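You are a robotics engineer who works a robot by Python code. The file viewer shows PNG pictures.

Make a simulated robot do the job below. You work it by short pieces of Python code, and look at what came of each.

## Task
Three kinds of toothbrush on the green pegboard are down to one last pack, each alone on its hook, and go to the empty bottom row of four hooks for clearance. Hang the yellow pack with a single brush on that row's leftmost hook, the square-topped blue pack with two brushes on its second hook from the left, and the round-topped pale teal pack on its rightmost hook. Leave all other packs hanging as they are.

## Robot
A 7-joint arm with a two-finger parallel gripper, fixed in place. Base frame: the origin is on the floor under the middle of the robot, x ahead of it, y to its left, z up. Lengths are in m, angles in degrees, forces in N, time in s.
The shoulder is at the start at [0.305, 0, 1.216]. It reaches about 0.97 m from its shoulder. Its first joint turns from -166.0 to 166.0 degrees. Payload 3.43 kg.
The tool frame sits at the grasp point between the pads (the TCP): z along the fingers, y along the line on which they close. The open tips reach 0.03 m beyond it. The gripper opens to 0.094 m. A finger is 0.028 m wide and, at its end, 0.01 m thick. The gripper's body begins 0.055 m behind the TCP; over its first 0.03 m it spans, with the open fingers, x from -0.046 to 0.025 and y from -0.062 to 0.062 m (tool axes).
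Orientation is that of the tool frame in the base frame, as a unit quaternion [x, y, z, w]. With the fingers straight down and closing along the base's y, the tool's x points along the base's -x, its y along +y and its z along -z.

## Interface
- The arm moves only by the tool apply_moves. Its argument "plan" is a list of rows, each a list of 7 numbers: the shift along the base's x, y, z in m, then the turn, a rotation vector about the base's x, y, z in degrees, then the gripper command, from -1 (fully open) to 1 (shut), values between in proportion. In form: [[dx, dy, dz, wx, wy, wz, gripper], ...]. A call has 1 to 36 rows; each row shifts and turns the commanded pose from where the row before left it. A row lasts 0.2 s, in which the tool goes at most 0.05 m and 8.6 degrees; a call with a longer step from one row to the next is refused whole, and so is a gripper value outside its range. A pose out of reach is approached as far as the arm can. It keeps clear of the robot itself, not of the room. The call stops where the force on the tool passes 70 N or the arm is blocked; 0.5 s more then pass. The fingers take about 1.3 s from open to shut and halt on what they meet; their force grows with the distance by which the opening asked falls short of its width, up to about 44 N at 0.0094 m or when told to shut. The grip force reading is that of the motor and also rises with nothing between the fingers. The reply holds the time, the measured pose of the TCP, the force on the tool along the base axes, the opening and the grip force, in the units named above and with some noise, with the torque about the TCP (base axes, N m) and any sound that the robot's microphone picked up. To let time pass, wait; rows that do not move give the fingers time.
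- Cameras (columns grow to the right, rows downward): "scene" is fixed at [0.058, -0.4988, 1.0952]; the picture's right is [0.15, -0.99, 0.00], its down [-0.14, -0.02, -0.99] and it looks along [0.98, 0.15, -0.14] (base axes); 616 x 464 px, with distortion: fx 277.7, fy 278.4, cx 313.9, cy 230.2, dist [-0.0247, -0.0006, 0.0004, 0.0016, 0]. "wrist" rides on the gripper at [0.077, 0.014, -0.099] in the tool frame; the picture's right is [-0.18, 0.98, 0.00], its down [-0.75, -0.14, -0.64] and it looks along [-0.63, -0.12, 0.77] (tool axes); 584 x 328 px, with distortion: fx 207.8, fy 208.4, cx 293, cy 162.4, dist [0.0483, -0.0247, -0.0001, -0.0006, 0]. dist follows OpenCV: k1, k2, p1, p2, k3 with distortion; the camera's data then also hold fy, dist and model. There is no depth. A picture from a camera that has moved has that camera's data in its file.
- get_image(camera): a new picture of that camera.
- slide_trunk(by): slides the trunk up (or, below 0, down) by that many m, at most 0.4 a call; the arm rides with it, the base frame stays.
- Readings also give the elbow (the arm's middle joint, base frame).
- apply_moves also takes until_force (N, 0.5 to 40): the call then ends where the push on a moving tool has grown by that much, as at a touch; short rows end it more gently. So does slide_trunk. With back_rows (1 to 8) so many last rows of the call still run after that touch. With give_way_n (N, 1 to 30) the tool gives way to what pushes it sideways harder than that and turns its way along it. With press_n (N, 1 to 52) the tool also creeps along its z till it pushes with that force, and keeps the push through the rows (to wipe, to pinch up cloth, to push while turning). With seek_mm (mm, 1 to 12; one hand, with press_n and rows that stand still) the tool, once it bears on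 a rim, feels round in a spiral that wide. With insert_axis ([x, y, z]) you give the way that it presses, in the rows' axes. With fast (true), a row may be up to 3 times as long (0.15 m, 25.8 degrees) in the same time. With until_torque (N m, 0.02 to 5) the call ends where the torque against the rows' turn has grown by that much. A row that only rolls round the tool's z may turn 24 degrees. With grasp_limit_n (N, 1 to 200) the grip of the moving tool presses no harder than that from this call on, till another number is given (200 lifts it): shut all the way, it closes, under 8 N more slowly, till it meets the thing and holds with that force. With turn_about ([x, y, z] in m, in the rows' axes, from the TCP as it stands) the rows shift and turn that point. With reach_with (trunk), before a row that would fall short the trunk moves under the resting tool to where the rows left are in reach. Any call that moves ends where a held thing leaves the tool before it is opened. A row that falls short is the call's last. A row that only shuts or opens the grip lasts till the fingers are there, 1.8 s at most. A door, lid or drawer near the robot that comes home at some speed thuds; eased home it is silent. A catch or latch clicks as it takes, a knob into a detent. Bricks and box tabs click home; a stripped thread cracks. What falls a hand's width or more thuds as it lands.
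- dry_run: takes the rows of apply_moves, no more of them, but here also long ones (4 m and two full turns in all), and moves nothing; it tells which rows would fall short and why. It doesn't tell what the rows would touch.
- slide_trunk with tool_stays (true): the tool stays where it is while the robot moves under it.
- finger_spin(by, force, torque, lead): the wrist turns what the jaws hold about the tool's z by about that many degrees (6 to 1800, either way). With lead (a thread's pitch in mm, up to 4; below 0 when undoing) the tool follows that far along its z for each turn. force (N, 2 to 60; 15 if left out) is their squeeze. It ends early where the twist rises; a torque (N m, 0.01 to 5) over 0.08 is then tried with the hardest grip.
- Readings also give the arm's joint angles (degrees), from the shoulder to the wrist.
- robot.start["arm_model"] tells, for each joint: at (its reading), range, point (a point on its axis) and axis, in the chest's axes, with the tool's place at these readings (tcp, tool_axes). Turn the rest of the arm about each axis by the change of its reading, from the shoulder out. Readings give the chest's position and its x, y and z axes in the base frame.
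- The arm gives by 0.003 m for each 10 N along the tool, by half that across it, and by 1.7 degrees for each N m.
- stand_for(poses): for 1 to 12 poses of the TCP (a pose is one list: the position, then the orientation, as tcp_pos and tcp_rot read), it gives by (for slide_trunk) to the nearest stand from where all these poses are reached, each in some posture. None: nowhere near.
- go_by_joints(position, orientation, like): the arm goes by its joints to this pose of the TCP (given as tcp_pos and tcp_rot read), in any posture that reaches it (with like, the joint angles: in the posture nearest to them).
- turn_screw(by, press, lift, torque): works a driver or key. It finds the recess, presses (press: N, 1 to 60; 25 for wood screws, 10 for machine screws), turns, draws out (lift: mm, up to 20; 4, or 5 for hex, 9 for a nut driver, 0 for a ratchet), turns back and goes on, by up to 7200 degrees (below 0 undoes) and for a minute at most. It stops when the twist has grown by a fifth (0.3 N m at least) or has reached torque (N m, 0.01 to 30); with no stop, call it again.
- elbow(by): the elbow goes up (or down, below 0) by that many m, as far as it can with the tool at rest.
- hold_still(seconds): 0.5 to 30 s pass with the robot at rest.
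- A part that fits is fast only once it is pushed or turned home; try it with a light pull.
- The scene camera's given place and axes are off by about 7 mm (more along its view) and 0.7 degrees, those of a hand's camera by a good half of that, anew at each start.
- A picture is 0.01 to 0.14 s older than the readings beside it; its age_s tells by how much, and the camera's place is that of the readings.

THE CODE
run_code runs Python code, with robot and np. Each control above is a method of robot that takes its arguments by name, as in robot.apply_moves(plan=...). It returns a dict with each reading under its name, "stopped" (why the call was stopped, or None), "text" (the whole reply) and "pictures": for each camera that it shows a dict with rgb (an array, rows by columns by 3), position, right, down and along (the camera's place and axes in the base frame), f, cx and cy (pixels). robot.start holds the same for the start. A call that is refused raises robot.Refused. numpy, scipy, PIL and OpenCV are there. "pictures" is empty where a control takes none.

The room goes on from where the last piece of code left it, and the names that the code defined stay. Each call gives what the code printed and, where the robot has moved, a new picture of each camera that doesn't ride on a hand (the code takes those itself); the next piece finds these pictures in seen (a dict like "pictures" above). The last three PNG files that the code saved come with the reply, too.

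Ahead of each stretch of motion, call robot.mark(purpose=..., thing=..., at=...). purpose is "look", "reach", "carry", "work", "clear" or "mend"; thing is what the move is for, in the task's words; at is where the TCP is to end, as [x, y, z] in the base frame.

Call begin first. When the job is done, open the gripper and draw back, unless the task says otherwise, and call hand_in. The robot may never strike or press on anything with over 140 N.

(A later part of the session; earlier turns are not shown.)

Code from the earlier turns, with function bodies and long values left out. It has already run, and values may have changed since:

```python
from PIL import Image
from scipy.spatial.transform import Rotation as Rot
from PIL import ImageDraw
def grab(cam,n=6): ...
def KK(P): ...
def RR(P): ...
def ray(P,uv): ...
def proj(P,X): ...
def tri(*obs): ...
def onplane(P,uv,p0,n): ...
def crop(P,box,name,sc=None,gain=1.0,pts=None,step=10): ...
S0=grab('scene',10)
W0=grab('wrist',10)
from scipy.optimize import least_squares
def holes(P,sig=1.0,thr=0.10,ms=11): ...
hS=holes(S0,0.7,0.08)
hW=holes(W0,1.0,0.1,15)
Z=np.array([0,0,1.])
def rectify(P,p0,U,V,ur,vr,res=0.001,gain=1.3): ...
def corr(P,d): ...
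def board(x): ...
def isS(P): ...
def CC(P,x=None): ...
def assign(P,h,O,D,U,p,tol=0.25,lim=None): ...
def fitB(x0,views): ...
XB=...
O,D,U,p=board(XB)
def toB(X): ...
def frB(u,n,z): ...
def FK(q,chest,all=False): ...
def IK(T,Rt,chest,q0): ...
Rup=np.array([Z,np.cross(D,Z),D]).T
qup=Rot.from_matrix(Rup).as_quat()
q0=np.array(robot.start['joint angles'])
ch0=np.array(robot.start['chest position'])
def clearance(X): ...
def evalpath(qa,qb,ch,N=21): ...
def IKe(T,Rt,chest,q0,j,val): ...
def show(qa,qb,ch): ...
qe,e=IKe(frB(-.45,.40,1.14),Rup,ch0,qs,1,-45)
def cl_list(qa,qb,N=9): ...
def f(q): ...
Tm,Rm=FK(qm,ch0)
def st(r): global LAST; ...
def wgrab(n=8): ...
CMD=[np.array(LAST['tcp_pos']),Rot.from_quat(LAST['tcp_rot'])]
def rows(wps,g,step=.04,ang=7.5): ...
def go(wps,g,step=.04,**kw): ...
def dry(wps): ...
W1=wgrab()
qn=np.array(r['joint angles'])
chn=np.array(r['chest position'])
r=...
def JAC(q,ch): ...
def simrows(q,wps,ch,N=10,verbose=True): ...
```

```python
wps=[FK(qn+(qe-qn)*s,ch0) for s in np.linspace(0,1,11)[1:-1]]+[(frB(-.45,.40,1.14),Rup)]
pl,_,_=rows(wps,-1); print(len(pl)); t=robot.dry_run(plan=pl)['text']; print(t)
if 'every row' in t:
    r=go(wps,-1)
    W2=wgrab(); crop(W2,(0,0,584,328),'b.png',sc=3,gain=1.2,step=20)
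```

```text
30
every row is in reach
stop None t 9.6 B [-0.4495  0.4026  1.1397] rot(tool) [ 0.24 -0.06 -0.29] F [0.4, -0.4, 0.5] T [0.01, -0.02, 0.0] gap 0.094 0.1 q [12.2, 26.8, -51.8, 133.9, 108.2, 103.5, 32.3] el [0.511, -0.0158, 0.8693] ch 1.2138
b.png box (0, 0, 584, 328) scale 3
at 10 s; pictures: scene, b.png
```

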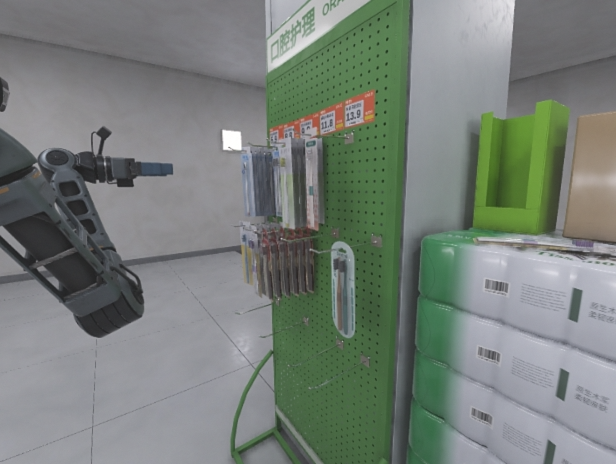

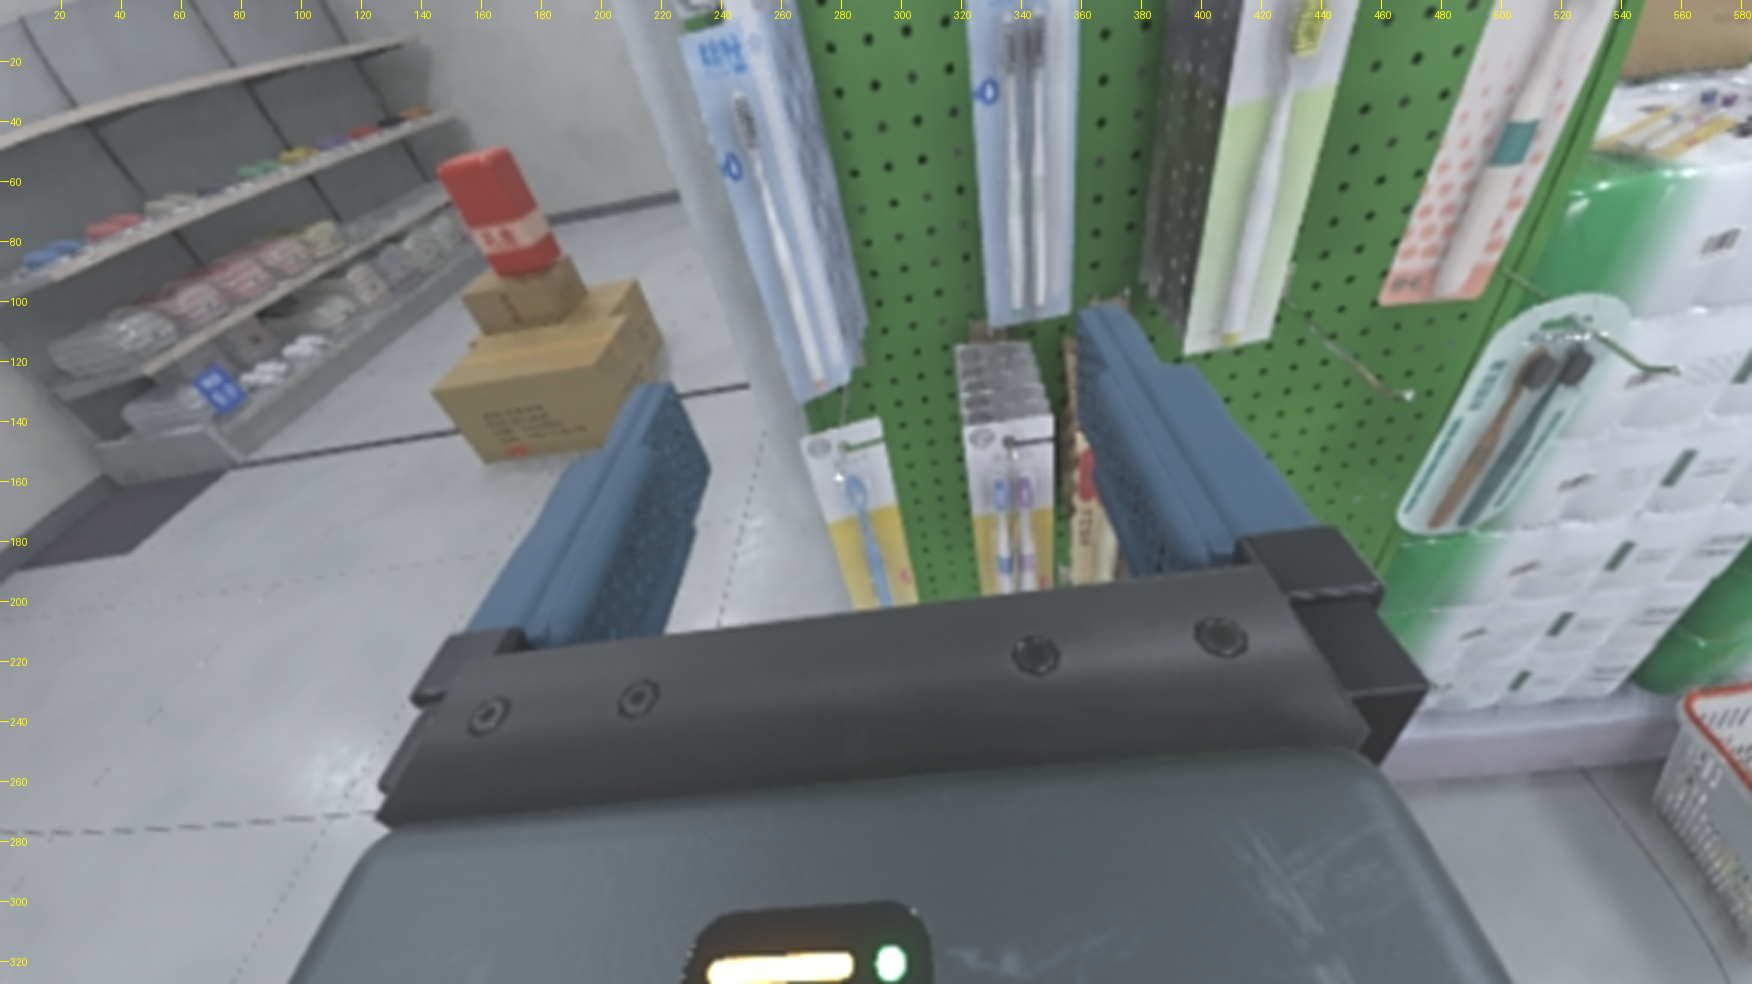

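```python
S2=grab('scene',6); crop(S2,(60,110,190,210),'c.png',gain=1.8,sc=9)
VIEWS=[[S0,hS],[W0,hW]]
def addview(P,refit=True):
    VIEWS.append([P,holes(P,0.9,0.1,15)])
    if refit: refitB()
def refitB():
    global XB,O,D,U,p
    for it in range(2):
        vs=[(P,assign(CC(P),h,*board(XB))) for P,h in VIEWS]; vs=[v for v in vs if len(v[1])]
        XB,e=fitB(XB,vs)
    O,D,U,p=board(XB)
    print(XB[:4],'pitch',round(XB[4],5),np.degrees(XB[3]).round(2),XB[5:8],np.degrees(XB[8:11]),XB[11:14],np.degrees(XB[14:17]))
    for P,a in vs:
        r=proj(CC(P),O+p*(a[:,:1]*U+a[:,1:2]*Z))-a[:,2:]; print(len(a),np.median(r,0).round(2),np.median(abs(r)).round(2),end=' | ')
    print()
addview(W1,False);addview(W2)
def rectB(P,n,ur,zr,res=.0003,gain=1.2,grid=.01):
    a=rectify(CC(P),frB(0,n,0),U,Z,ur,zr,res,gain); im=Image.fromarray(a); d=ImageDraw.Draw(im)
    for u in np.arange(np.ceil(ur[0]/grid)*grid,ur[1],grid):
        X=(u-ur[0])/res; d.line([X,0,X,8],fill='red'); d.text((X-10,9),'%d'%round(u*1000),fill='red')
    for z in np.arange(np.ceil(zr[0]/grid)*grid,zr[1],grid):
        Y=(zr[1]-z)/res; d.line([0,Y,8,Y],fill='red'); d.text((10,Y-5),'%d'%round(z*1000),fill='red')
    return np.array(im)
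def T3(*obs):
    X,r=tri(*[(CC(P),uv) for P,uv in obs]); return toB(X),np.array(r).ravel()
print('yTL',T3((W1,(226.5,117)),(W2,(266,145.5)),(W0,(363,171)),(S0,(238.7,220.3))))
print('yTR',T3((W1,(201.5,111)),(W2,(292.5,138.5)),(W0,(343.5,165)),(S0,(249.3,221.3))))
print('ytip',T3((W1,(230,100.3)),(W2,(279,158.7))))
print('tealtip',T3((W0,(182.5,32)),(W2,(558,123)),(S0,(310,249.2))))
Image.fromarray(np.hstack([rectB(P,.13,(-.57,-.44),(.7,1.0)) for P in (W0,W1,W2)])).save('a.png')
```

```text
c.png box (60, 110, 190, 210) scale 9
[ 0.7264 -0.5479  0.977  -0.7865] pitch 0.02502 -45.06 [-0.0096  0.0053  0.0121] [-0.6614  0.3358  0.206 ] [ 0.0009  0.0011 -0.0034] [-0.1514 -0.1176  0.0313]
413 [-0.    0.01] 0.07 | 46 [-0.04  0.01] 0.06 | 46 [0.   0.01] 0.07 | 117 [0.02 0.  ] 0.07 | 
yTL (array([-0.5373,  0.1351,  0.9705]), array([ 0.3,  0.1,  0.5,  0.3,  0.1,  0.2,  0.1, -0. ]))
yTR (array([-0.4797,  0.1198,  0.9705]), array([-0.2, -1.1,  0.3, -0.5,  0.5,  0.8, -0.1,  0.2]))
ytip (array([-0.5083,  0.178 ,  0.9642]), array([0. , 0.2, 0.1, 0.2]))
tealtip (array([-0.0269,  0.1848,  0.9631]), array([-0. ,  0.1,  0. ,  0.2,  0. , -0.1]))
at 10 s; pictures: c.png, a.png
```

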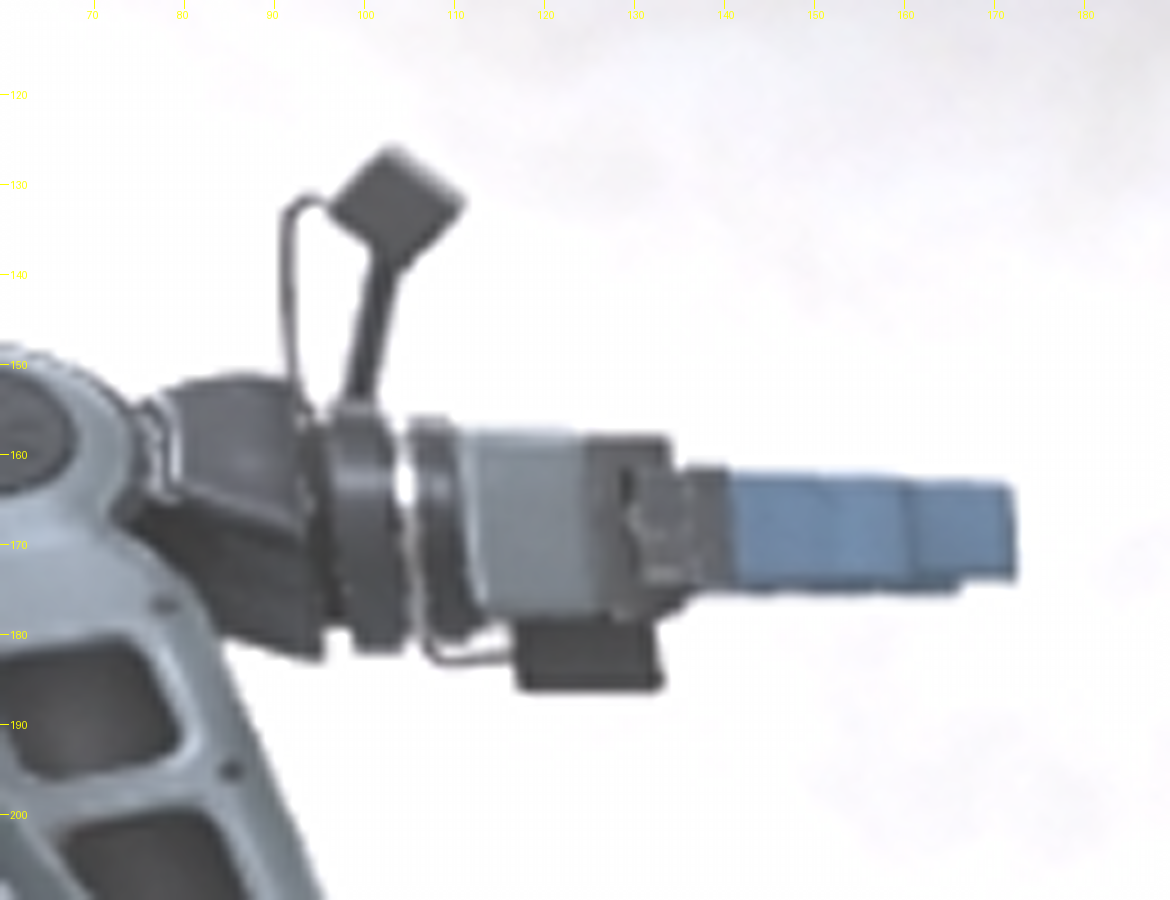

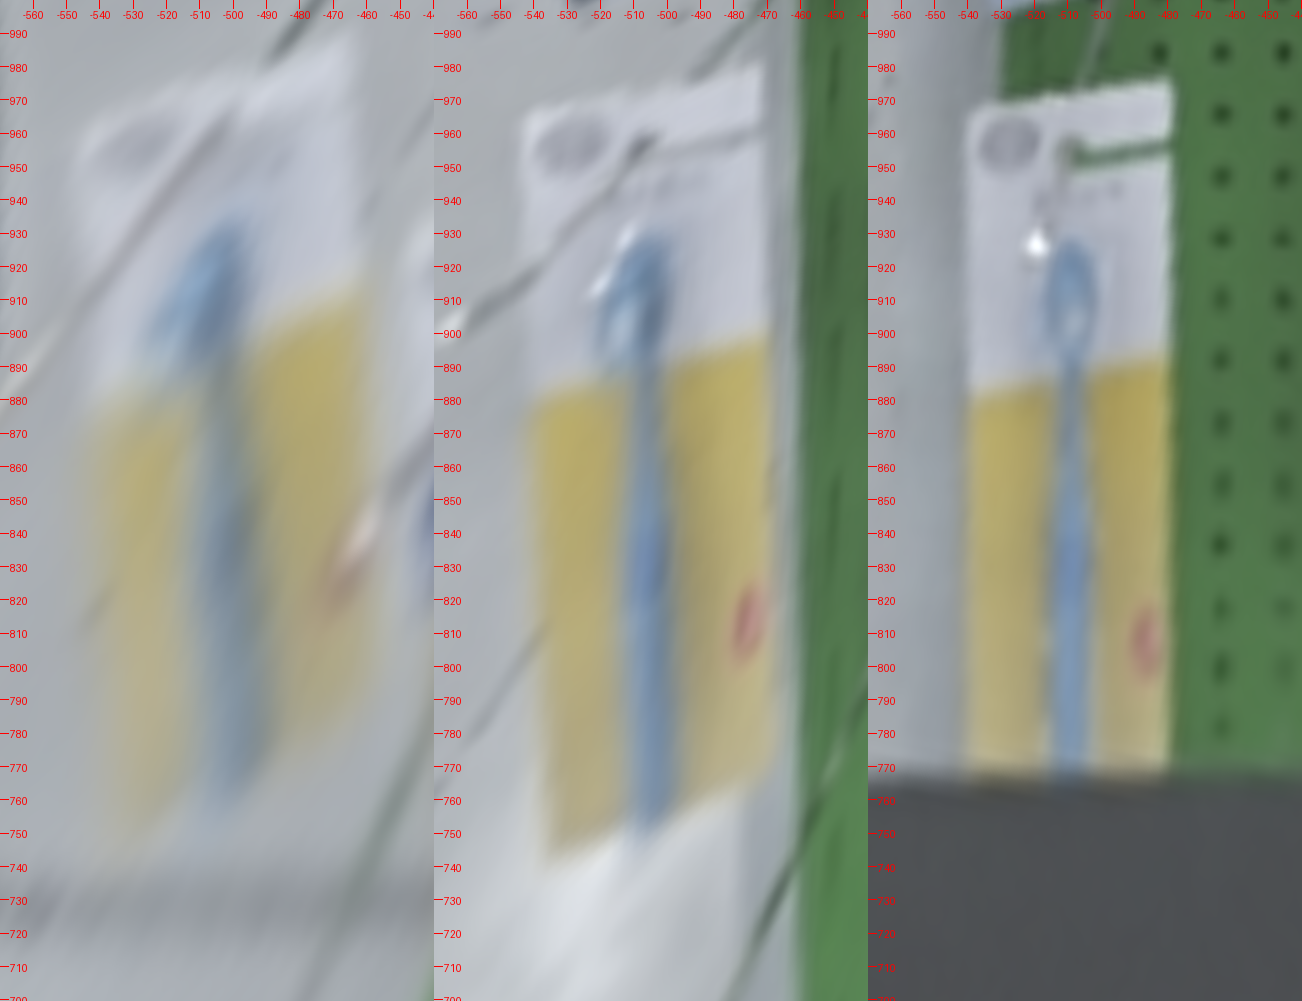

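```python
Rup=np.array([Z,np.cross(D,Z),D]).T
def RY(yaw,pitch=0,roll=0): return Rot.from_rotvec(Z*yaw,degrees=True).as_matrix()@Rup@Rot.from_euler('YZ',[pitch,roll],degrees=True).as_matrix()
Rg=RY(14); Gy=frB(-.5085,.127,.913)
pre=Gy-Rg[:,2]*.075
wps=[(frB(-.475,.29,.97),RY(10)),(pre,Rg)]
dry(wps+[(Gy,Rg),(frB(-.508,.22,.913),Rup)])
dry(wps+[(Gy,Rg),(frB(-.508,.22,.913),Rup),(frB(-.508,.11,.913),Rup)])
pl,_,_=rows(wps,-1); t=robot.dry_run(plan=pl)['text']; print(len(pl),t)
if 'every row' in t:
    robot.mark(purpose='reach',thing='yellow pack with a single brush',at=list(Gy))
    r=go(wps,-1)
    W3=wgrab(); crop(W3,(0,0,584,328),'b.png',sc=3,gain=1.2,step=20); addview(W3)
```

```text
4 every row is in reach
5 every row is in reach
9 every row is in reach
stop None t 11.9 B [-0.4903  0.2017  0.913 ] rot(tool) [13.88 -0.3  -0.12] F [0.0, 0.5, 0.5] T [0.01, 0.02, 0.02] gap 0.094 0.0 q [35.8, 13.5, -49.4, 101.5, 118.3, 50.9, 63.7] el [0.4156, -0.0422, 0.8279] ch 1.2136
b.png box (0, 0, 584, 328) scale 3
[ 0.7252 -0.5443  0.9791 -0.7825] pitch 0.02484 -44.83 [-0.0097  0.0036  0.015 ] [-0.6616  0.1108  0.1723] [ 0.0024 -0.0003 -0.0033] [-0.1989 -0.142   0.0023]
413 [-0.    0.01] 0.07 | 46 [ 0.04 -0.01] 0.08 | 49 [-0.05  0.08] 0.11 | 117 [0.22 0.31] 0.26 | 72 [-0.22 -0.32] 0.3 |
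at 12 s; pictures: scene, b.png
```

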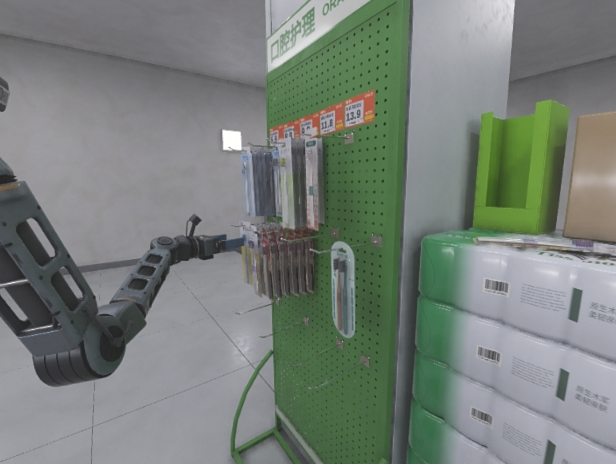

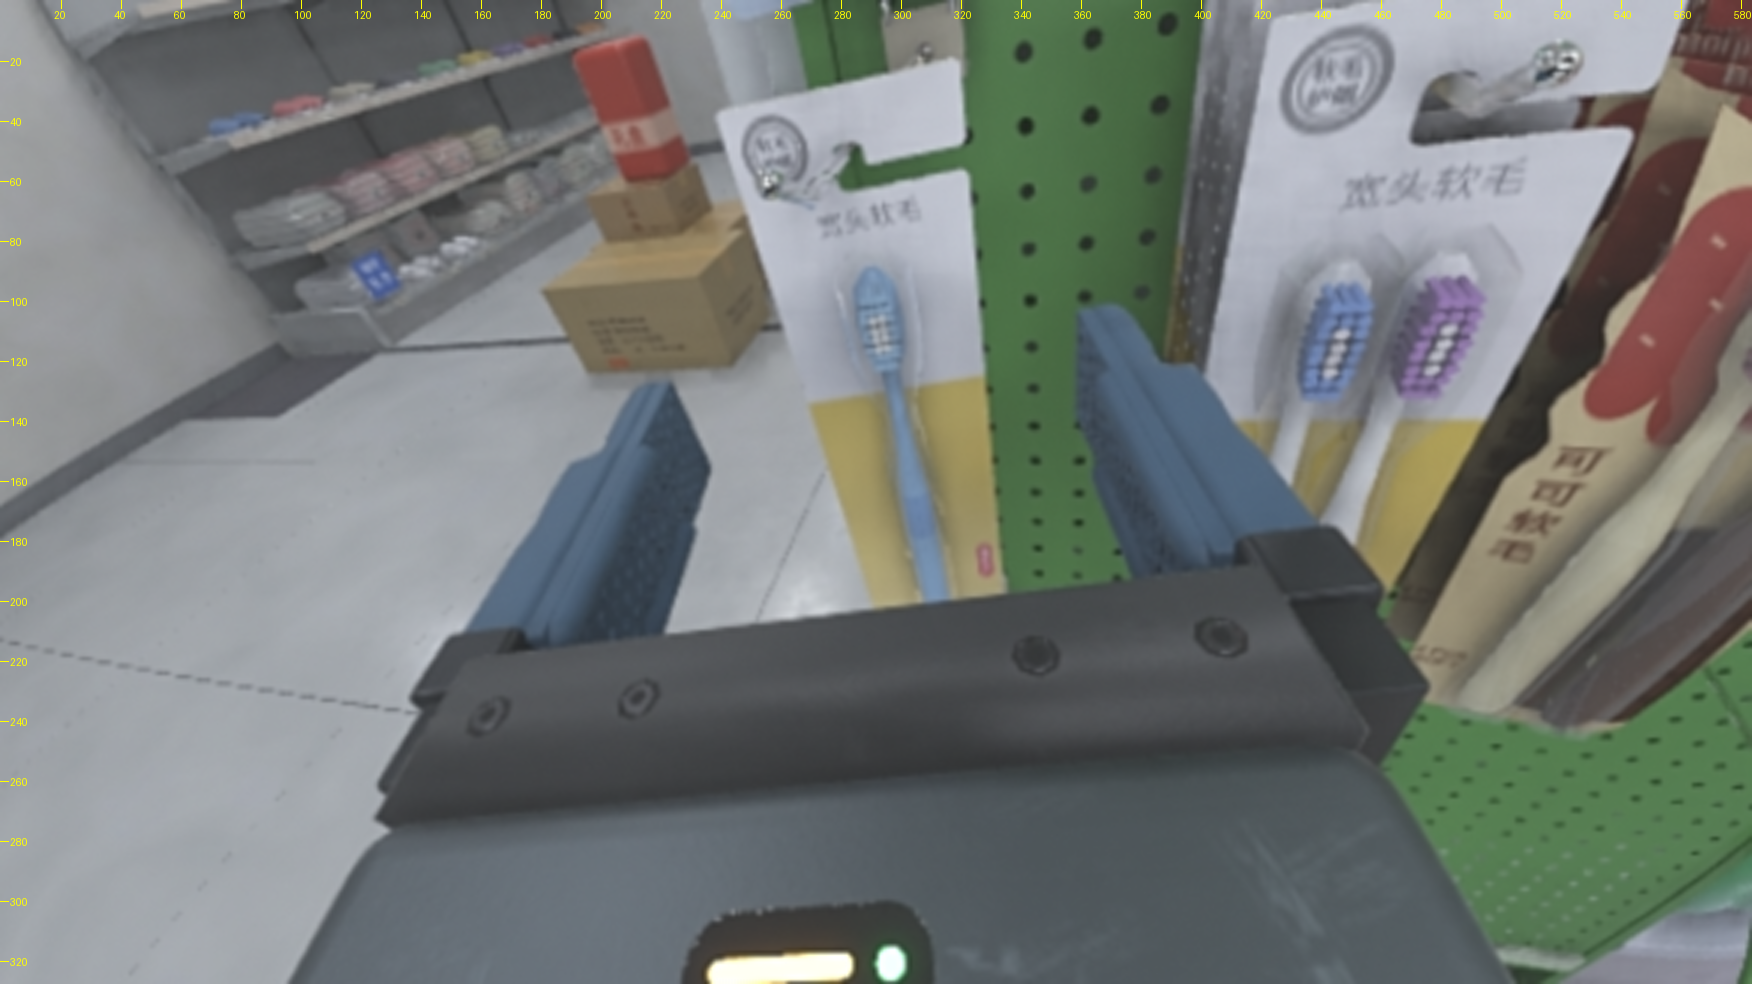

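```python
for P in (W1,W2,W3): print(P['R'].T@(P['position']-P['tcp']),Rot.from_matrix(P['R'].T@RR(P)).as_rotvec(degrees=True))
def CC(P,x=None):
    x=XB if x is None else x
    Q=corr(P,x[5:11] if isS(P) else x[11:17])
    return corr(Q,P['dv']) if 'dv' in P else Q
def C0(P,x=None):
    x=XB if x is None else x
    return corr(P,x[5:11] if isS(P) else x[11:17])
SV=np.r_[[.0008]*3,[np.radians(.15)]*3]
def fullfit():
    global XB,O,D,U,p
    vs=[(P,assign(CC(P),h,*board(XB))) for P,h in VIEWS]
    def res(x):
        O,D,U,p=board(x); r=[]
        for k,(P,a) in enumerate(vs):
            dv=x[17+6*k:23+6*k]
            X=O+p*(a[:,:1]*U+a[:,1:2]*Z); r.append(((proj(corr(C0(P,x),dv),X)-a[:,2:])/0.2).ravel()); r.append(dv/SV)
        r+= [x[5:8]/0.008,x[8:11]/np.radians(.7),x[11:14]/0.003,x[14:17]/np.radians(.3),[(x[4]-.025)/.000001]]
        return np.concatenate(r)
    x0=np.r_[XB,np.zeros(6*len(vs))];x0[4]=.025
    s=least_squares(res,x0,loss='soft_l1',f_scale=2,x_scale=0.001); XB=s.x[:17]; O,D,U,p=board(XB)
    print(XB[:3],np.degrees(XB[3]).round(2),XB[5:8],np.degrees(XB[8:11]),XB[11:14],np.degrees(XB[14:17]))
    for k,(P,a) in enumerate(vs):
        P['dv']=s.x[17+6*k:23+6*k]; r=proj(CC(P),O+p*(a[:,:1]*U+a[:,1:2]*Z))-a[:,2:]
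        print(len(a),np.median(abs(r)).round(2),(P['dv'][:3]*1000).round(1),np.degrees(P['dv'][3:]).round(2))
fullfit()
def localize(P):
    h=holes(P,0.9,0.1,17); P['dv']=np.zeros(6); a=assign(CC(P),h,O,D,U,p); VIEWS.append([P,h])
    X=O+p*(a[:,:1]*U+a[:,1:2]*Z); Q=C0(P)
    s=least_squares(lambda dv:np.r_[((proj(corr(Q,dv),X)-a[:,2:])/.2).ravel(),dv/SV],np.zeros(6),loss='soft_l1',f_scale=2,x_scale=.001)
    P['dv']=s.x; Q2=CC(P); dR=RR(Q2)@RR(Q).T
    P['tcpT']=Q2['position']+dR@(P['tcp']-Q['position']); P['RT']=dR@P['R']
    print('holes',len(a),'res',(np.median(abs(s.fun))*.2).round(2),'tcp true-read mm',((toB(P['tcpT'])-toB(P['tcp']))*1000).round(1),'deg',np.degrees(s.x[3:]).round(2))
VIEWS.pop(); localize(W3)
crop(W3,(230,5,340,140),'a.png',sc=9,gain=1.2)
crop(W2,(255,125,365,205),'b.png',sc=12,gain=1.2)
crop(W1,(140,0,250,130),'c.png',sc=9,gain=1.2)
```

```text
[ 0.0789  0.0146 -0.0989] [-28.9782 -34.8015  96.0918]
[ 0.0768  0.0133 -0.0982] [-29.0374 -34.7994  95.9989]
[ 0.0757  0.0143 -0.0989] [-28.9829 -34.8807  96.0171]
[ 0.7269 -0.5481  0.9765] -45.07 [-0.0092  0.0058  0.013 ] [-0.6345  0.3309  0.1983] [ 0.001  -0.0003 -0.0025] [-0.1919 -0.1745 -0.0268]
413 0.07 [-0.1  0.1  0.1] [-0.03  0.01  0.01]
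46 0.06 [-0.1  0.3  0.1] [-0.04  0.03 -0.06]
49 0.06 [ 0.1 -0.3  0. ] [-0.05 -0.05 -0.07]
117 0.06 [ 0.2  0.  -0.4] [-0.1   0.04  0.07]
72 0.07 [-0.  -0.1  0.1] [ 0.15 -0.06  0.05]
holes 72 res 0.07 tcp true-read mm [-0.2 -0.3  0.3] deg [ 0.14 -0.06  0.05]
a.png box (230, 5, 340, 140) scale 9
b.png box (255, 125, 365, 205) scale 12
c.png box (140, 0, 250, 130) scale 9
at 12 s; pictures: a.png, b.png, c.png
```

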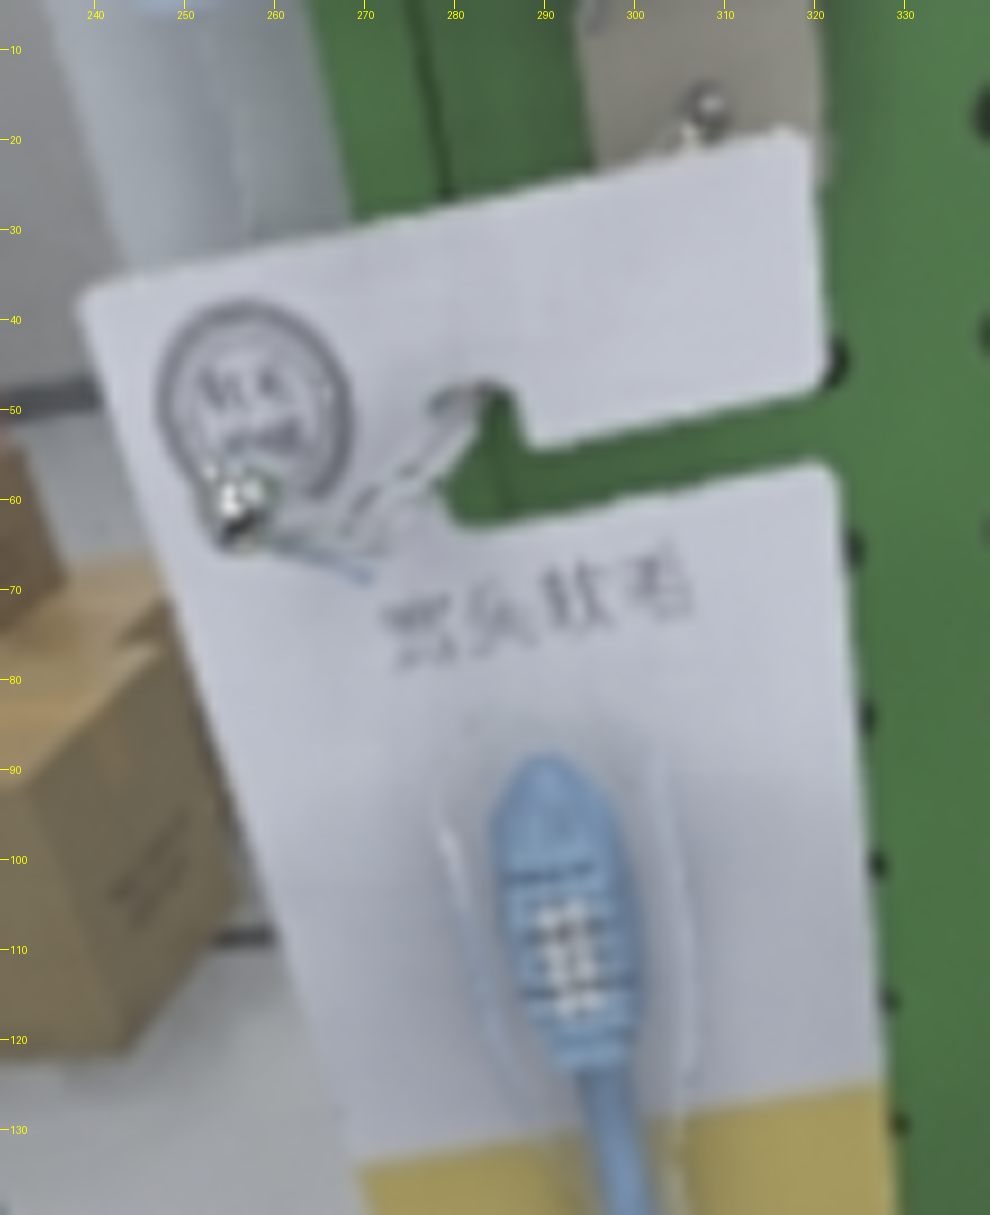

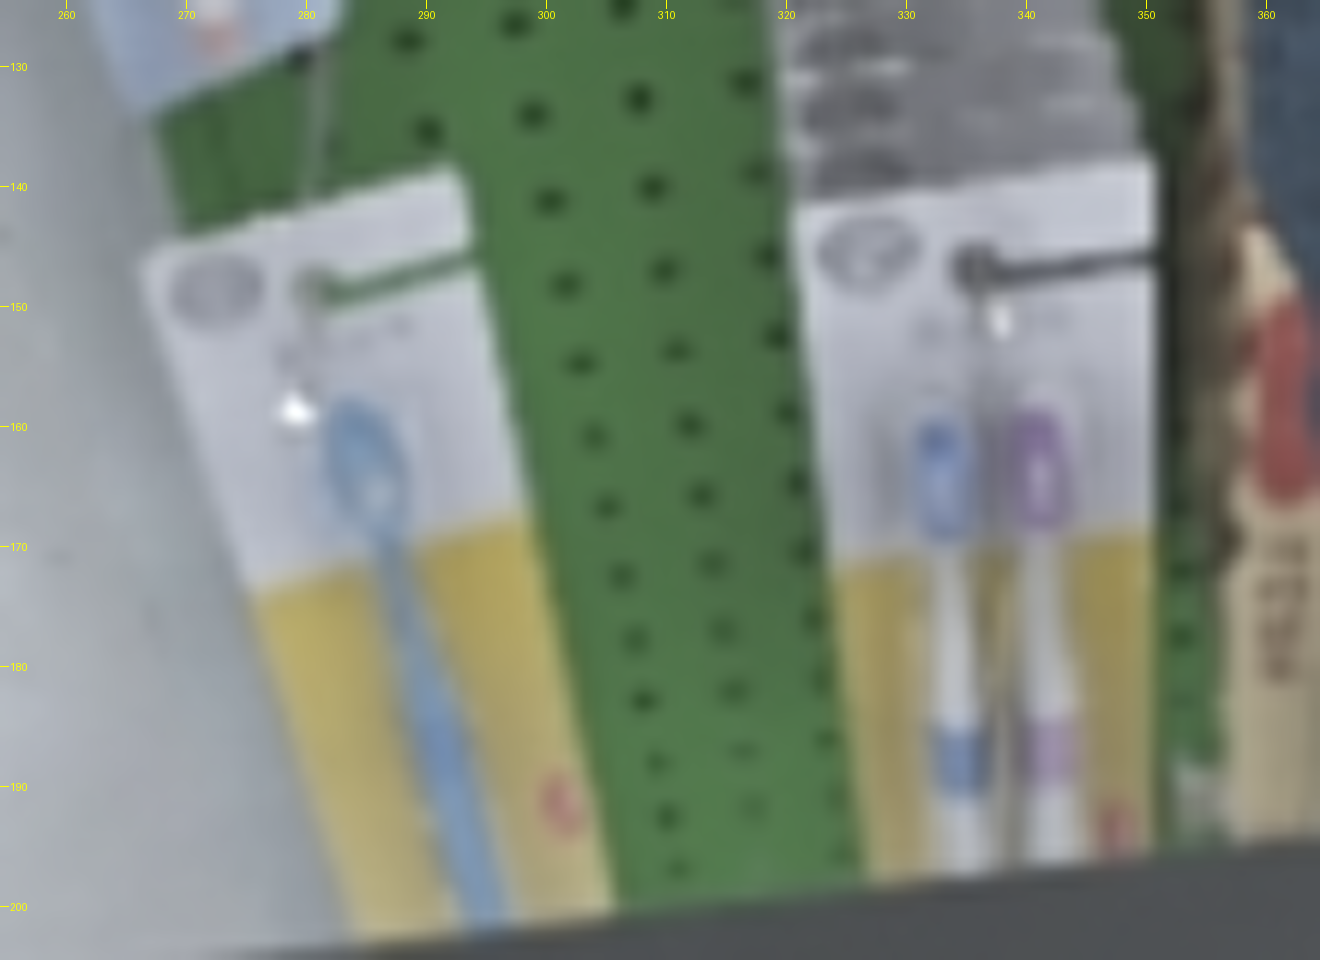

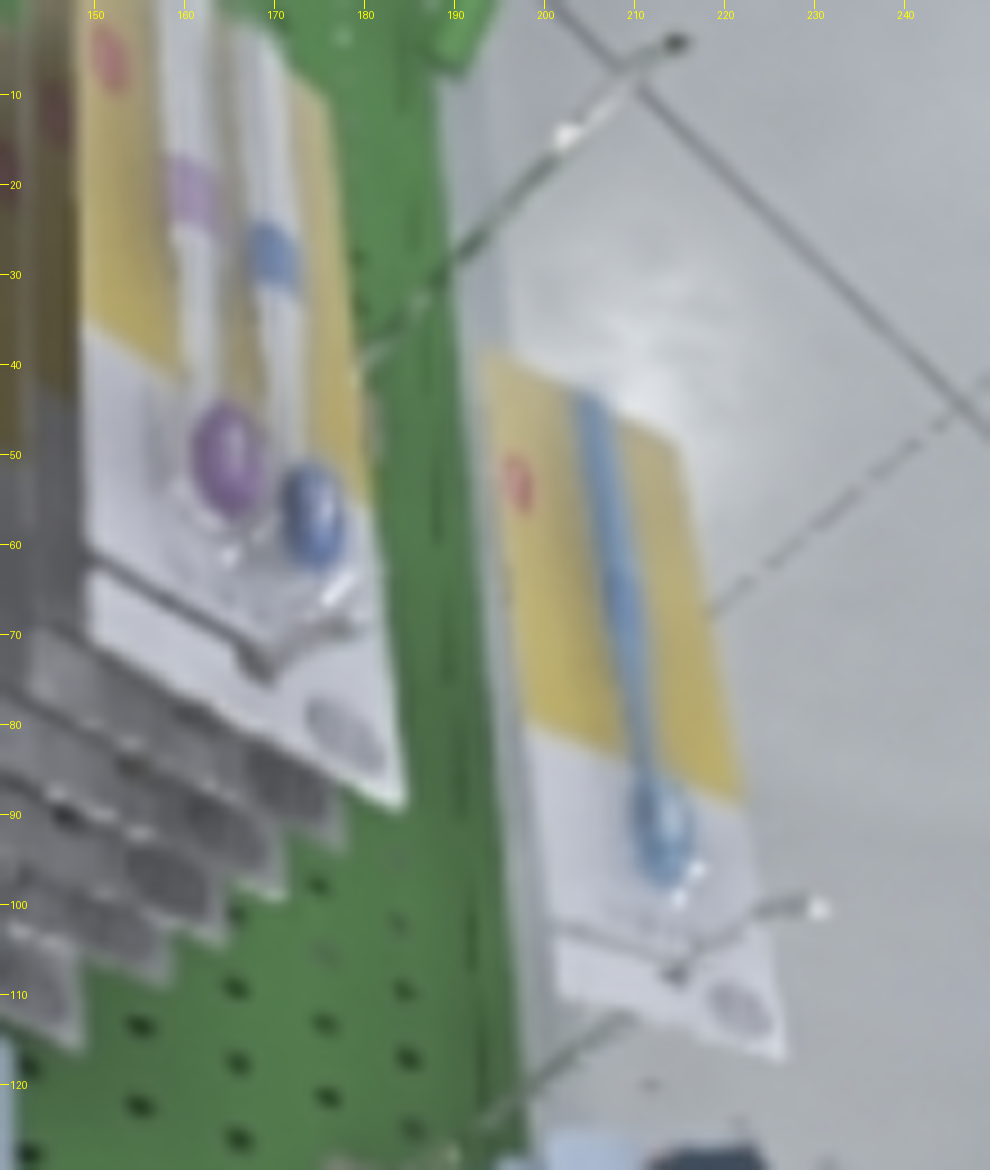

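```python
for i in range(4):
    g=robot.get_image(camera='wrist'); P=g['pictures']['wrist']; R=Rot.from_quat(g['tcp_rot']).as_matrix()
    print(g['clock'],toB(g['tcp_pos']),R.T@(P['position']-g['tcp_pos']),g['ft_force'])
print('cmd',toB(CMD[0]))
pts={'TL':[(W3,(237.6,36.5)),(W2,(265.8,145.6)),(W1,(227,117.3))],
'TR':[(W3,(319.3,18)),(W2,(292.7,137.9)),(W1,(201.7,110))],
'YL':[(W3,(269.3,134.1)),(W2,(275.3,174.2)),(W1,(222.6,89.5))],
'YR':[(W3,(327.8,124.9)),(W2,(298.6,167.2)),(W1,(197.8,79.7))],
'tip':[(W3,(256,61)),(W2,(279,158.9)),(W1,(230.3,100.4))],
'bend':[(W3,(269.5,65.5)),(W1,(222.5,101.5))],
'wire':[(W3,(280.5,50.7)),(W1,(214.5,107.5)),(W2,(280.5,148))],
'b1tip':[(W1,(214.4,4.3)),(W0,(344,103)),(S0,(234.9,312.5))],
'b1bend':[(W1,(208.8,7.5)),(S0,(240.5,313.5))],
'm2tip':[(W3,(518.5,20.5)),(W2,(338,151.3))]}
Y={}
for k,v in pts.items(): Y[k],e=T3(*v); print(k,Y[k],e)
print('base',toB(onplane(CC(W3),(307.8,16.3),frB(0,.003,0),D)))
def fitplane(B):
    X=np.array([frB(*b) for b in B]);c=X.mean(0);n=np.linalg.svd(X-c)[2][2];n*=np.sign(n@D)
    u=np.cross(n,Z);u/=np.linalg.norm(u);v=np.cross(u,n)
    print('yaw',np.degrees(np.arctan2(-n@U,n@D)).round(1),'pitch',np.degrees(np.arcsin(n[2])).round(1)); return c,n,u,v
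def rectP(P,c,u,v,ur,zr,res=.0001,gain=1.2,grid=.005):
    a=rectify(P,c,u,v,ur,zr,res,gain); im=Image.fromarray(a); d=ImageDraw.Draw(im)
    for x in np.arange(np.ceil(ur[0]/grid)*grid,ur[1],grid):
        X=(x-ur[0])/res; d.line([X,0,X,8],fill='red'); d.text((X-6,9),'%d'%round(x*1000),fill='red')
    for z in np.arange(np.ceil(zr[0]/grid)*grid,zr[1],grid):
        Y=(zr[1]-z)/res; d.line([0,Y,8,Y],fill='red'); d.text((10,Y-5),'%d'%round(z*1000),fill='red')
    return im
c,n_,u_,v_=fitplane([Y[k] for k in ('TL','TR','YL','YR')])
top=frB(*(Y['TL']+Y['TR'])/2); print(toB(top))
rectP(CC(W3),top,u_,v_,(-.04,.04),(-.09,.01)).save('a.png')
print('neighbour',T3((W2,(320.5,141.5)),(W1,(184.7,89.7))),T3((W2,(323.7,172)),(W1,(181,55)),(W3,(404,139.7))))
```

```text
Traceback (most recent call last):
  File "code22", line 3, in <module>
    g=robot.get_image(camera='wrist'); P=g['pictures']['wrist']; R=Rot.from_quat(g['tcp_rot']).as_matrix()
                                                                                 ~^^^^^^^^^^^
KeyError: 'tcp_rot'
at 12 s; pictures: none, as the robot has not moved
```

```python
for i in range(4):
    g=robot.get_image(camera='wrist'); P=g['pictures']['wrist']; print(P['position'],P['along'],P['right'])
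print(g['text'],W3['position'])
print('cmd',toB(CMD[0]))
R00=Rot.from_quat(robot.start['tcp_rot']).as_matrix(); print(R00.T@(W0['position']-robot.start['tcp_pos']),Rot.from_matrix(R00.T@RR(W0)).as_rotvec(degrees=True))
pts={'TL':[(W3,(237.6,36.5)),(W2,(265.8,145.6)),(W1,(227,117.3))],
'TR':[(W3,(319.3,18)),(W2,(292.7,137.9)),(W1,(201.7,110))],
'YL':[(W3,(269.3,134.1)),(W2,(275.3,174.2)),(W1,(222.6,89.5))],
'YR':[(W3,(327.8,124.9)),(W2,(298.6,167.2)),(W1,(197.8,79.7))],
'tip':[(W3,(256,61)),(W2,(279,158.9)),(W1,(230.3,100.4))],
'bend':[(W3,(269.5,65.5)),(W1,(222.5,101.5))],
'wire':[(W3,(280.5,50.7)),(W1,(214.5,107.5)),(W2,(280.5,148))],
'b1tip':[(W1,(214.4,4.3)),(W0,(344,103)),(S0,(234.9,312.5))],
'b1bend':[(W1,(208.8,7.5)),(S0,(240.5,313.5))],
'm2tip':[(W3,(518.5,20.5)),(W2,(338,151.3))]}
Y={}
for k,v in pts.items(): Y[k],e=T3(*v); print(k,Y[k],e)
print('base',toB(onplane(CC(W3),(307.8,16.3),frB(0,.003,0),D)))
def fitplane(B):
    X=np.array([frB(*b) for b in B]);c=X.mean(0);n=np.linalg.svd(X-c)[2][2];n*=np.sign(n@D)
    u=np.cross(n,Z);u/=np.linalg.norm(u);v=np.cross(u,n)
    print('yaw',np.degrees(np.arctan2(-n@U,n@D)).round(1),'pitch',np.degrees(np.arcsin(n[2])).round(1)); return c,n,u,v
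def rectP(P,c,u,v,ur,zr,res=.0001,gain=1.2,grid=.005):
    a=rectify(P,c,u,v,ur,zr,res,gain); im=Image.fromarray(a); d=ImageDraw.Draw(im)
    for x in np.arange(np.ceil(ur[0]/grid)*grid,ur[1],grid):
        X=(x-ur[0])/res; d.line([X,0,X,8],fill='red'); d.text((X-6,9),'%d'%round(x*1000),fill='red')
    for z in np.arange(np.ceil(zr[0]/grid)*grid,zr[1],grid):
        Y=(zr[1]-z)/res; d.line([0,Y,8,Y],fill='red'); d.text((10,Y-5),'%d'%round(z*1000),fill='red')
    return im
c,n_,u_,v_=fitplane([Y[k] for k in ('TL','TR','YL','YR')])
top=frB(*(Y['TL']+Y['TR'])/2); print(toB(top))
rectP(CC(W3),top,u_,v_,(-.04,.04),(-.09,.01)).save('a.png')
print('neighbour',T3((W2,(320.5,141.5)),(W1,(184.7,89.7))),T3((W2,(323.7,172)),(W1,(181,55)),(W3,(404,139.7))))
```

```text
[ 0.8394 -0.0199  0.9893] [ 0.7135 -0.2953 -0.6354] [-0.51   -0.8407 -0.182 ]
[ 0.8394 -0.0199  0.9893] [ 0.7135 -0.2953 -0.6354] [-0.51   -0.8407 -0.182 ]
[ 0.8394 -0.0199  0.9893] [ 0.7135 -0.2953 -0.6354] [-0.51   -0.8407 -0.182 ]
[ 0.8394 -0.0199  0.9893] [ 0.7135 -0.2953 -0.6354] [-0.51   -0.8407 -0.182 ]
taken [ 0.8394 -0.0199  0.9893]
cmd [-0.4901  0.2004  0.913 ]
[ 0.0774  0.015  -0.0967] [-28.9726 -34.7699  96.0085]
TL [-0.5386  0.1334  0.9692] [-0.3 -0.3  0.1  0.3 -0.1  0.2]
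TR [-0.4799  0.1197  0.9696] [-0.2 -0.9 -0.1  0.3 -0.3  0. ]
YL [-0.5385  0.1325  0.883 ] [-0.6 -0.1  0.1 -0.1 -0.1 -0.2]
YR [-0.4811  0.116   0.881 ] [-0.1  0.1  0.1 -0.   0.   0. ]
tip [-0.5085  0.1773  0.9625] [-0.8 -1.1  0.   0.4 -0.3  0.1]
bend [-0.5092  0.1555  0.9524] [1.1 0.5 0.3 0.3]
wire [-0.5093  0.1288  0.9543] [0.5 0.6 0.3 0.6 0.3 0.2]
b1tip [-0.5067  0.1776  0.6406] [-0.  -0.3 -0.   0.2 -0.  -0. ]
b1bend [-0.5079  0.1556  0.6303] [ 0.2 -0.2  0.2 -0.1]
m2tip [-0.3916  0.1782  0.9632] [ 0.8  0.5 -0.2 -0.1]
base [-0.5121  0.003   0.9583]
yaw 14.6 pitch 1.6
[-0.5093  0.1266  0.9694]
neighbour (array([-0.4216,  0.1502,  0.9715]), array([0.1, 0.2, 0. , 0.2])) (array([-0.4199,  0.1493,  0.8851]), array([ 1.1,  0. ,  0.4,  0.8, -2.2,  0.8]))
at 12 s; pictures: a.png
```

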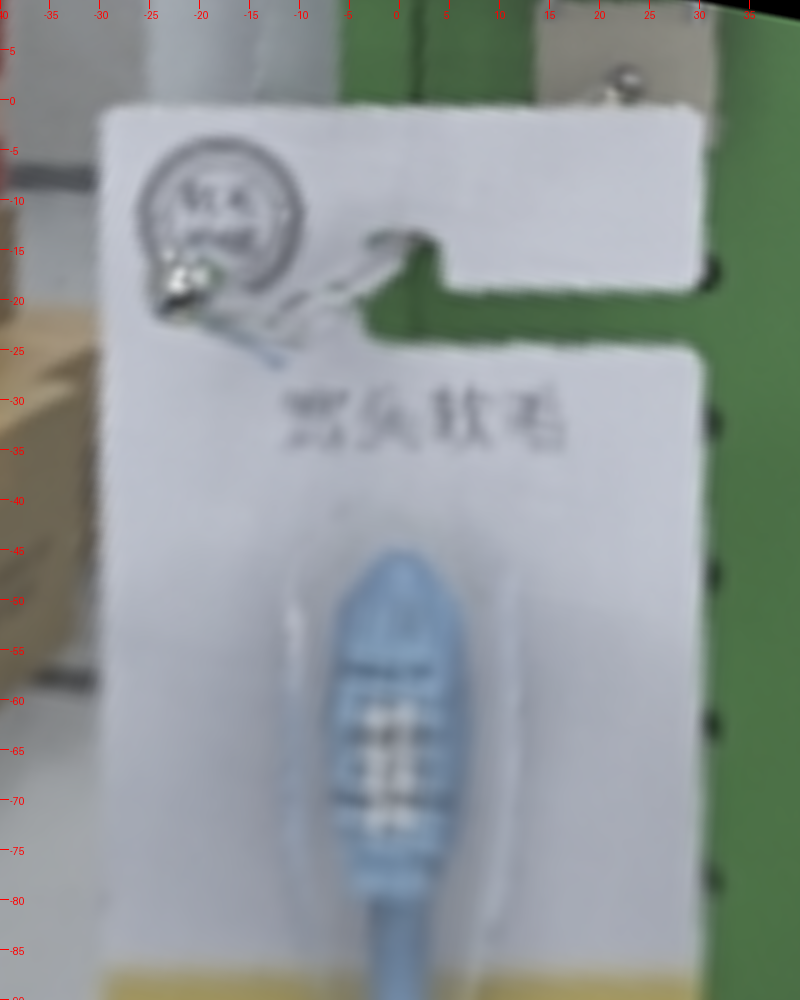

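```python
RC=Rot.from_rotvec([-28.99,-34.81,96.03],degrees=True).as_matrix(); TC=np.array([.077,.014,-.099])
def wgrab(n=8):
    P=grab('wrist',n); P['R']=RR(P)@RC.T; P['tcp']=P['position']-P['R']@TC; localize(P)
    print(' hand true',toB(P['tcpT']),Rot.from_matrix(Rup.T@P['RT']).as_rotvec(degrees=True).round(2),'true-cmd mm',((toB(P['tcpT'])-toB(CMD[0]))*1000).round(1)); return P
def G(gap): return 1-2*gap/.094
Rup=np.array([Z,np.cross(D,Z),D]).T
Rg=RY(14.3); Gy=frB(-.5094,.125,.908)-Rg[:,2]*.012
robot.mark(purpose='reach',thing='yellow pack with a single brush',at=list(Gy))
r=go([(Gy,Rg)],G(.078),step=.016)
W4=wgrab(); crop(W4,(140,0,460,220),'a.png',sc=4,gain=1.2)
for k in ('TL','TR','YL','YR'): print(k,W4['RT'].T@(frB(*Y[k])-W4['tcpT']),proj(CC(W4),frB(*Y[k])))
```

```text
stop None t 13.2 B [-0.5057  0.137   0.9081] rot(tool) [14.48 -0.27 -0.2 ] F [-0.4, 1.4, -0.4] T [-0.01, 0.02, 0.0] gap 0.0778 0.0 q [33.4, 21.8, -46.4, 90.9, 120.9, 48.2, 68.6] el [0.4654, -0.0715, 0.8524] ch 1.2136
holes 10 res 0.05 tcp true-read mm [-0.7  0.2  0.4] deg [ 0.04 -0.02 -0.06]
 hand true [-0.5057  0.1372  0.9078] [14.49 -0.22 -0.16] true-cmd mm [ 0.7  0.5 -0.2]
a.png box (140, 0, 460, 220) scale 4
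TL [ 0.0615 -0.0308  0.0116] [206.2716  52.6408]
TR [0.0617 0.0295 0.0103] [331.6838  25.2047]
YL [-0.0247 -0.0306  0.0129] [258.9237 176.9547]
YR [-0.0268  0.0291  0.0145] [338.1655 166.7563]
at 13 s; pictures: scene, a.png
```

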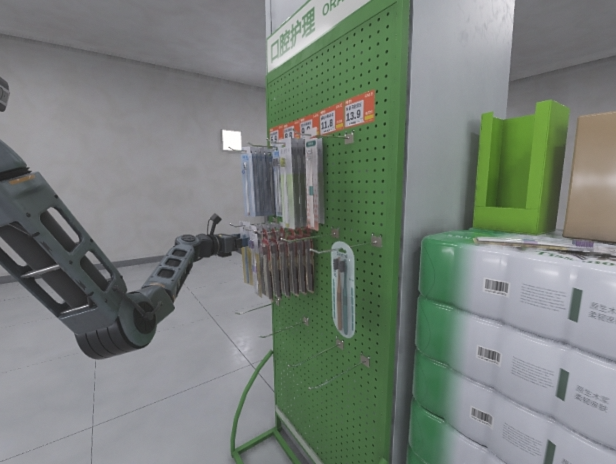

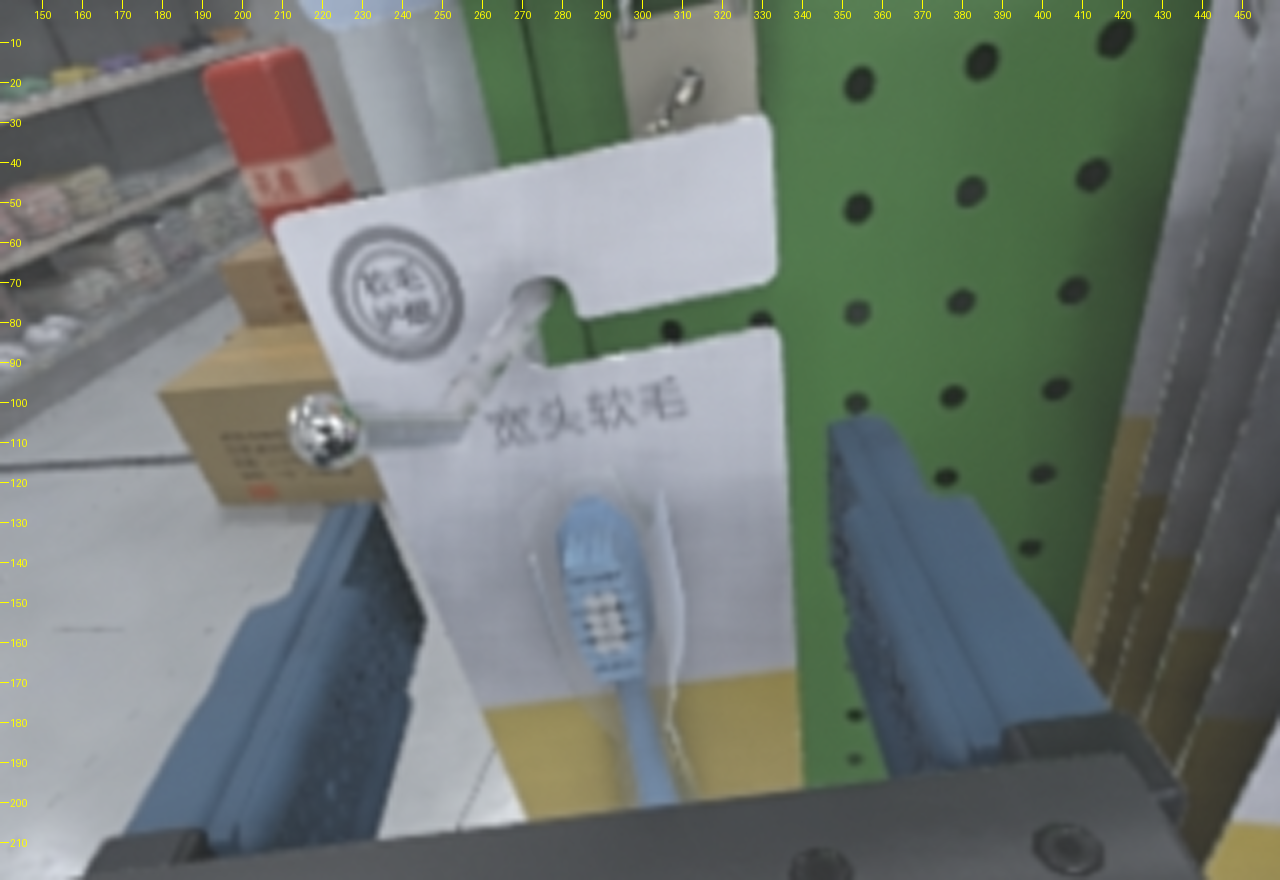

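```python
def inhand(P,uv,z):
    X=onplane(CC(P),uv,P['tcpT']+P['RT'][:,2]*z,P['RT'][:,2]); return P['RT'].T@(X-P['tcpT'])
print(inhand(W4,(233,125),.03),inhand(W4,(346.5,105.5),.03),inhand(W3,(222.5,127),.03),inhand(W3,(358.5,103),.03))
pts={'TL':[(W4,(206.5,53.5)),(W2,(265.8,145.6)),(W1,(227,117.3))],
'TR':[(W4,(332,26.7)),(W2,(292.7,137.9)),(W1,(201.7,110))],
'tip':[(W4,(220.7,107)),(W3,(256,61)),(W2,(279,158.9)),(W1,(230.3,100.4))],
'bend':[(W4,(252.5,106)),(W3,(269.5,65.5)),(W1,(222.5,101.5))],
'wire':[(W4,(274,73)),(W3,(280.5,50.7)),(W1,(214.5,107.5)),(W2,(280.5,148))]}
for k,v in pts.items(): Y[k],e=T3(*v); print(k,Y[k],e)
print(T3(*pts['tip'][:2]),T3(*pts['bend'][:2]),'ball dia',19/208*((frB(*Y['tip'])-W4['position'])@W4['along'])*.93)
r=robot.apply_moves(plan=[[0,0,0,0,0,0,1]],grasp_limit_n=10); st(r)
W5=wgrab(); crop(W5,(140,0,460,220),'a.png',sc=4,gain=1.2)
```

```text
[ 0.0124 -0.0408  0.03  ] [0.0125 0.0389 0.03  ] [ 0.0109 -0.0486  0.03  ] [0.0114 0.0467 0.03  ]
TL [-0.5388  0.1334  0.9691] [-0.3 -0.6  0.1  0.4 -0.1  0.2]
TR [-0.4799  0.1197  0.9696] [-0.2 -1.5 -0.1  0.3 -0.3  0. ]
tip [-0.5086  0.1772  0.9623] [-0.2 -1.5 -0.7 -0.6 -0.   0.5 -0.3  0. ]
bend [-0.5097  0.1555  0.9519] [ 1.1 -1.7  0.7  1.3  0.4  0.2]
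wire [-0.5089  0.1291  0.9547] [-0.8  1.4  0.7  0.   0.3  0.6  0.4  0.1]
(array([-0.5077,  0.1785,  0.9623]), array([ 0.3,  0.2, -0.1, -0.1])) (array([-0.5072,  0.1614,  0.9542]), array([-0.7, -0.4,  0.4,  0.3])) ball dia 0.0054157624024038335
stop None t 15.2 B [-0.5052  0.137   0.9083] rot(tool) [14.56 -0.15 -0.06] F [-0.2, 0.6, 0.9] T [-0.01, -0.02, 0.0] gap 0.0593 10.6 q [33.4, 21.7, -46.4, 90.9, 120.9, 48.1, 68.6] el [0.4654, -0.0715, 0.8524] ch 1.2136
  > mean force: [0.1, -0.05, 0.12]
holes 13 res 0.04 tcp true-read mm [-0.6  0.2  0.5] deg [ 0.04 -0.06 -0.02]
 hand true [-0.5051  0.1371  0.9081] [14.53 -0.21 -0.02] true-cmd mm [1.3 0.5 0.1]
a.png box (140, 0, 460, 220) scale 4
at 15 s; pictures: scene, a.png
```

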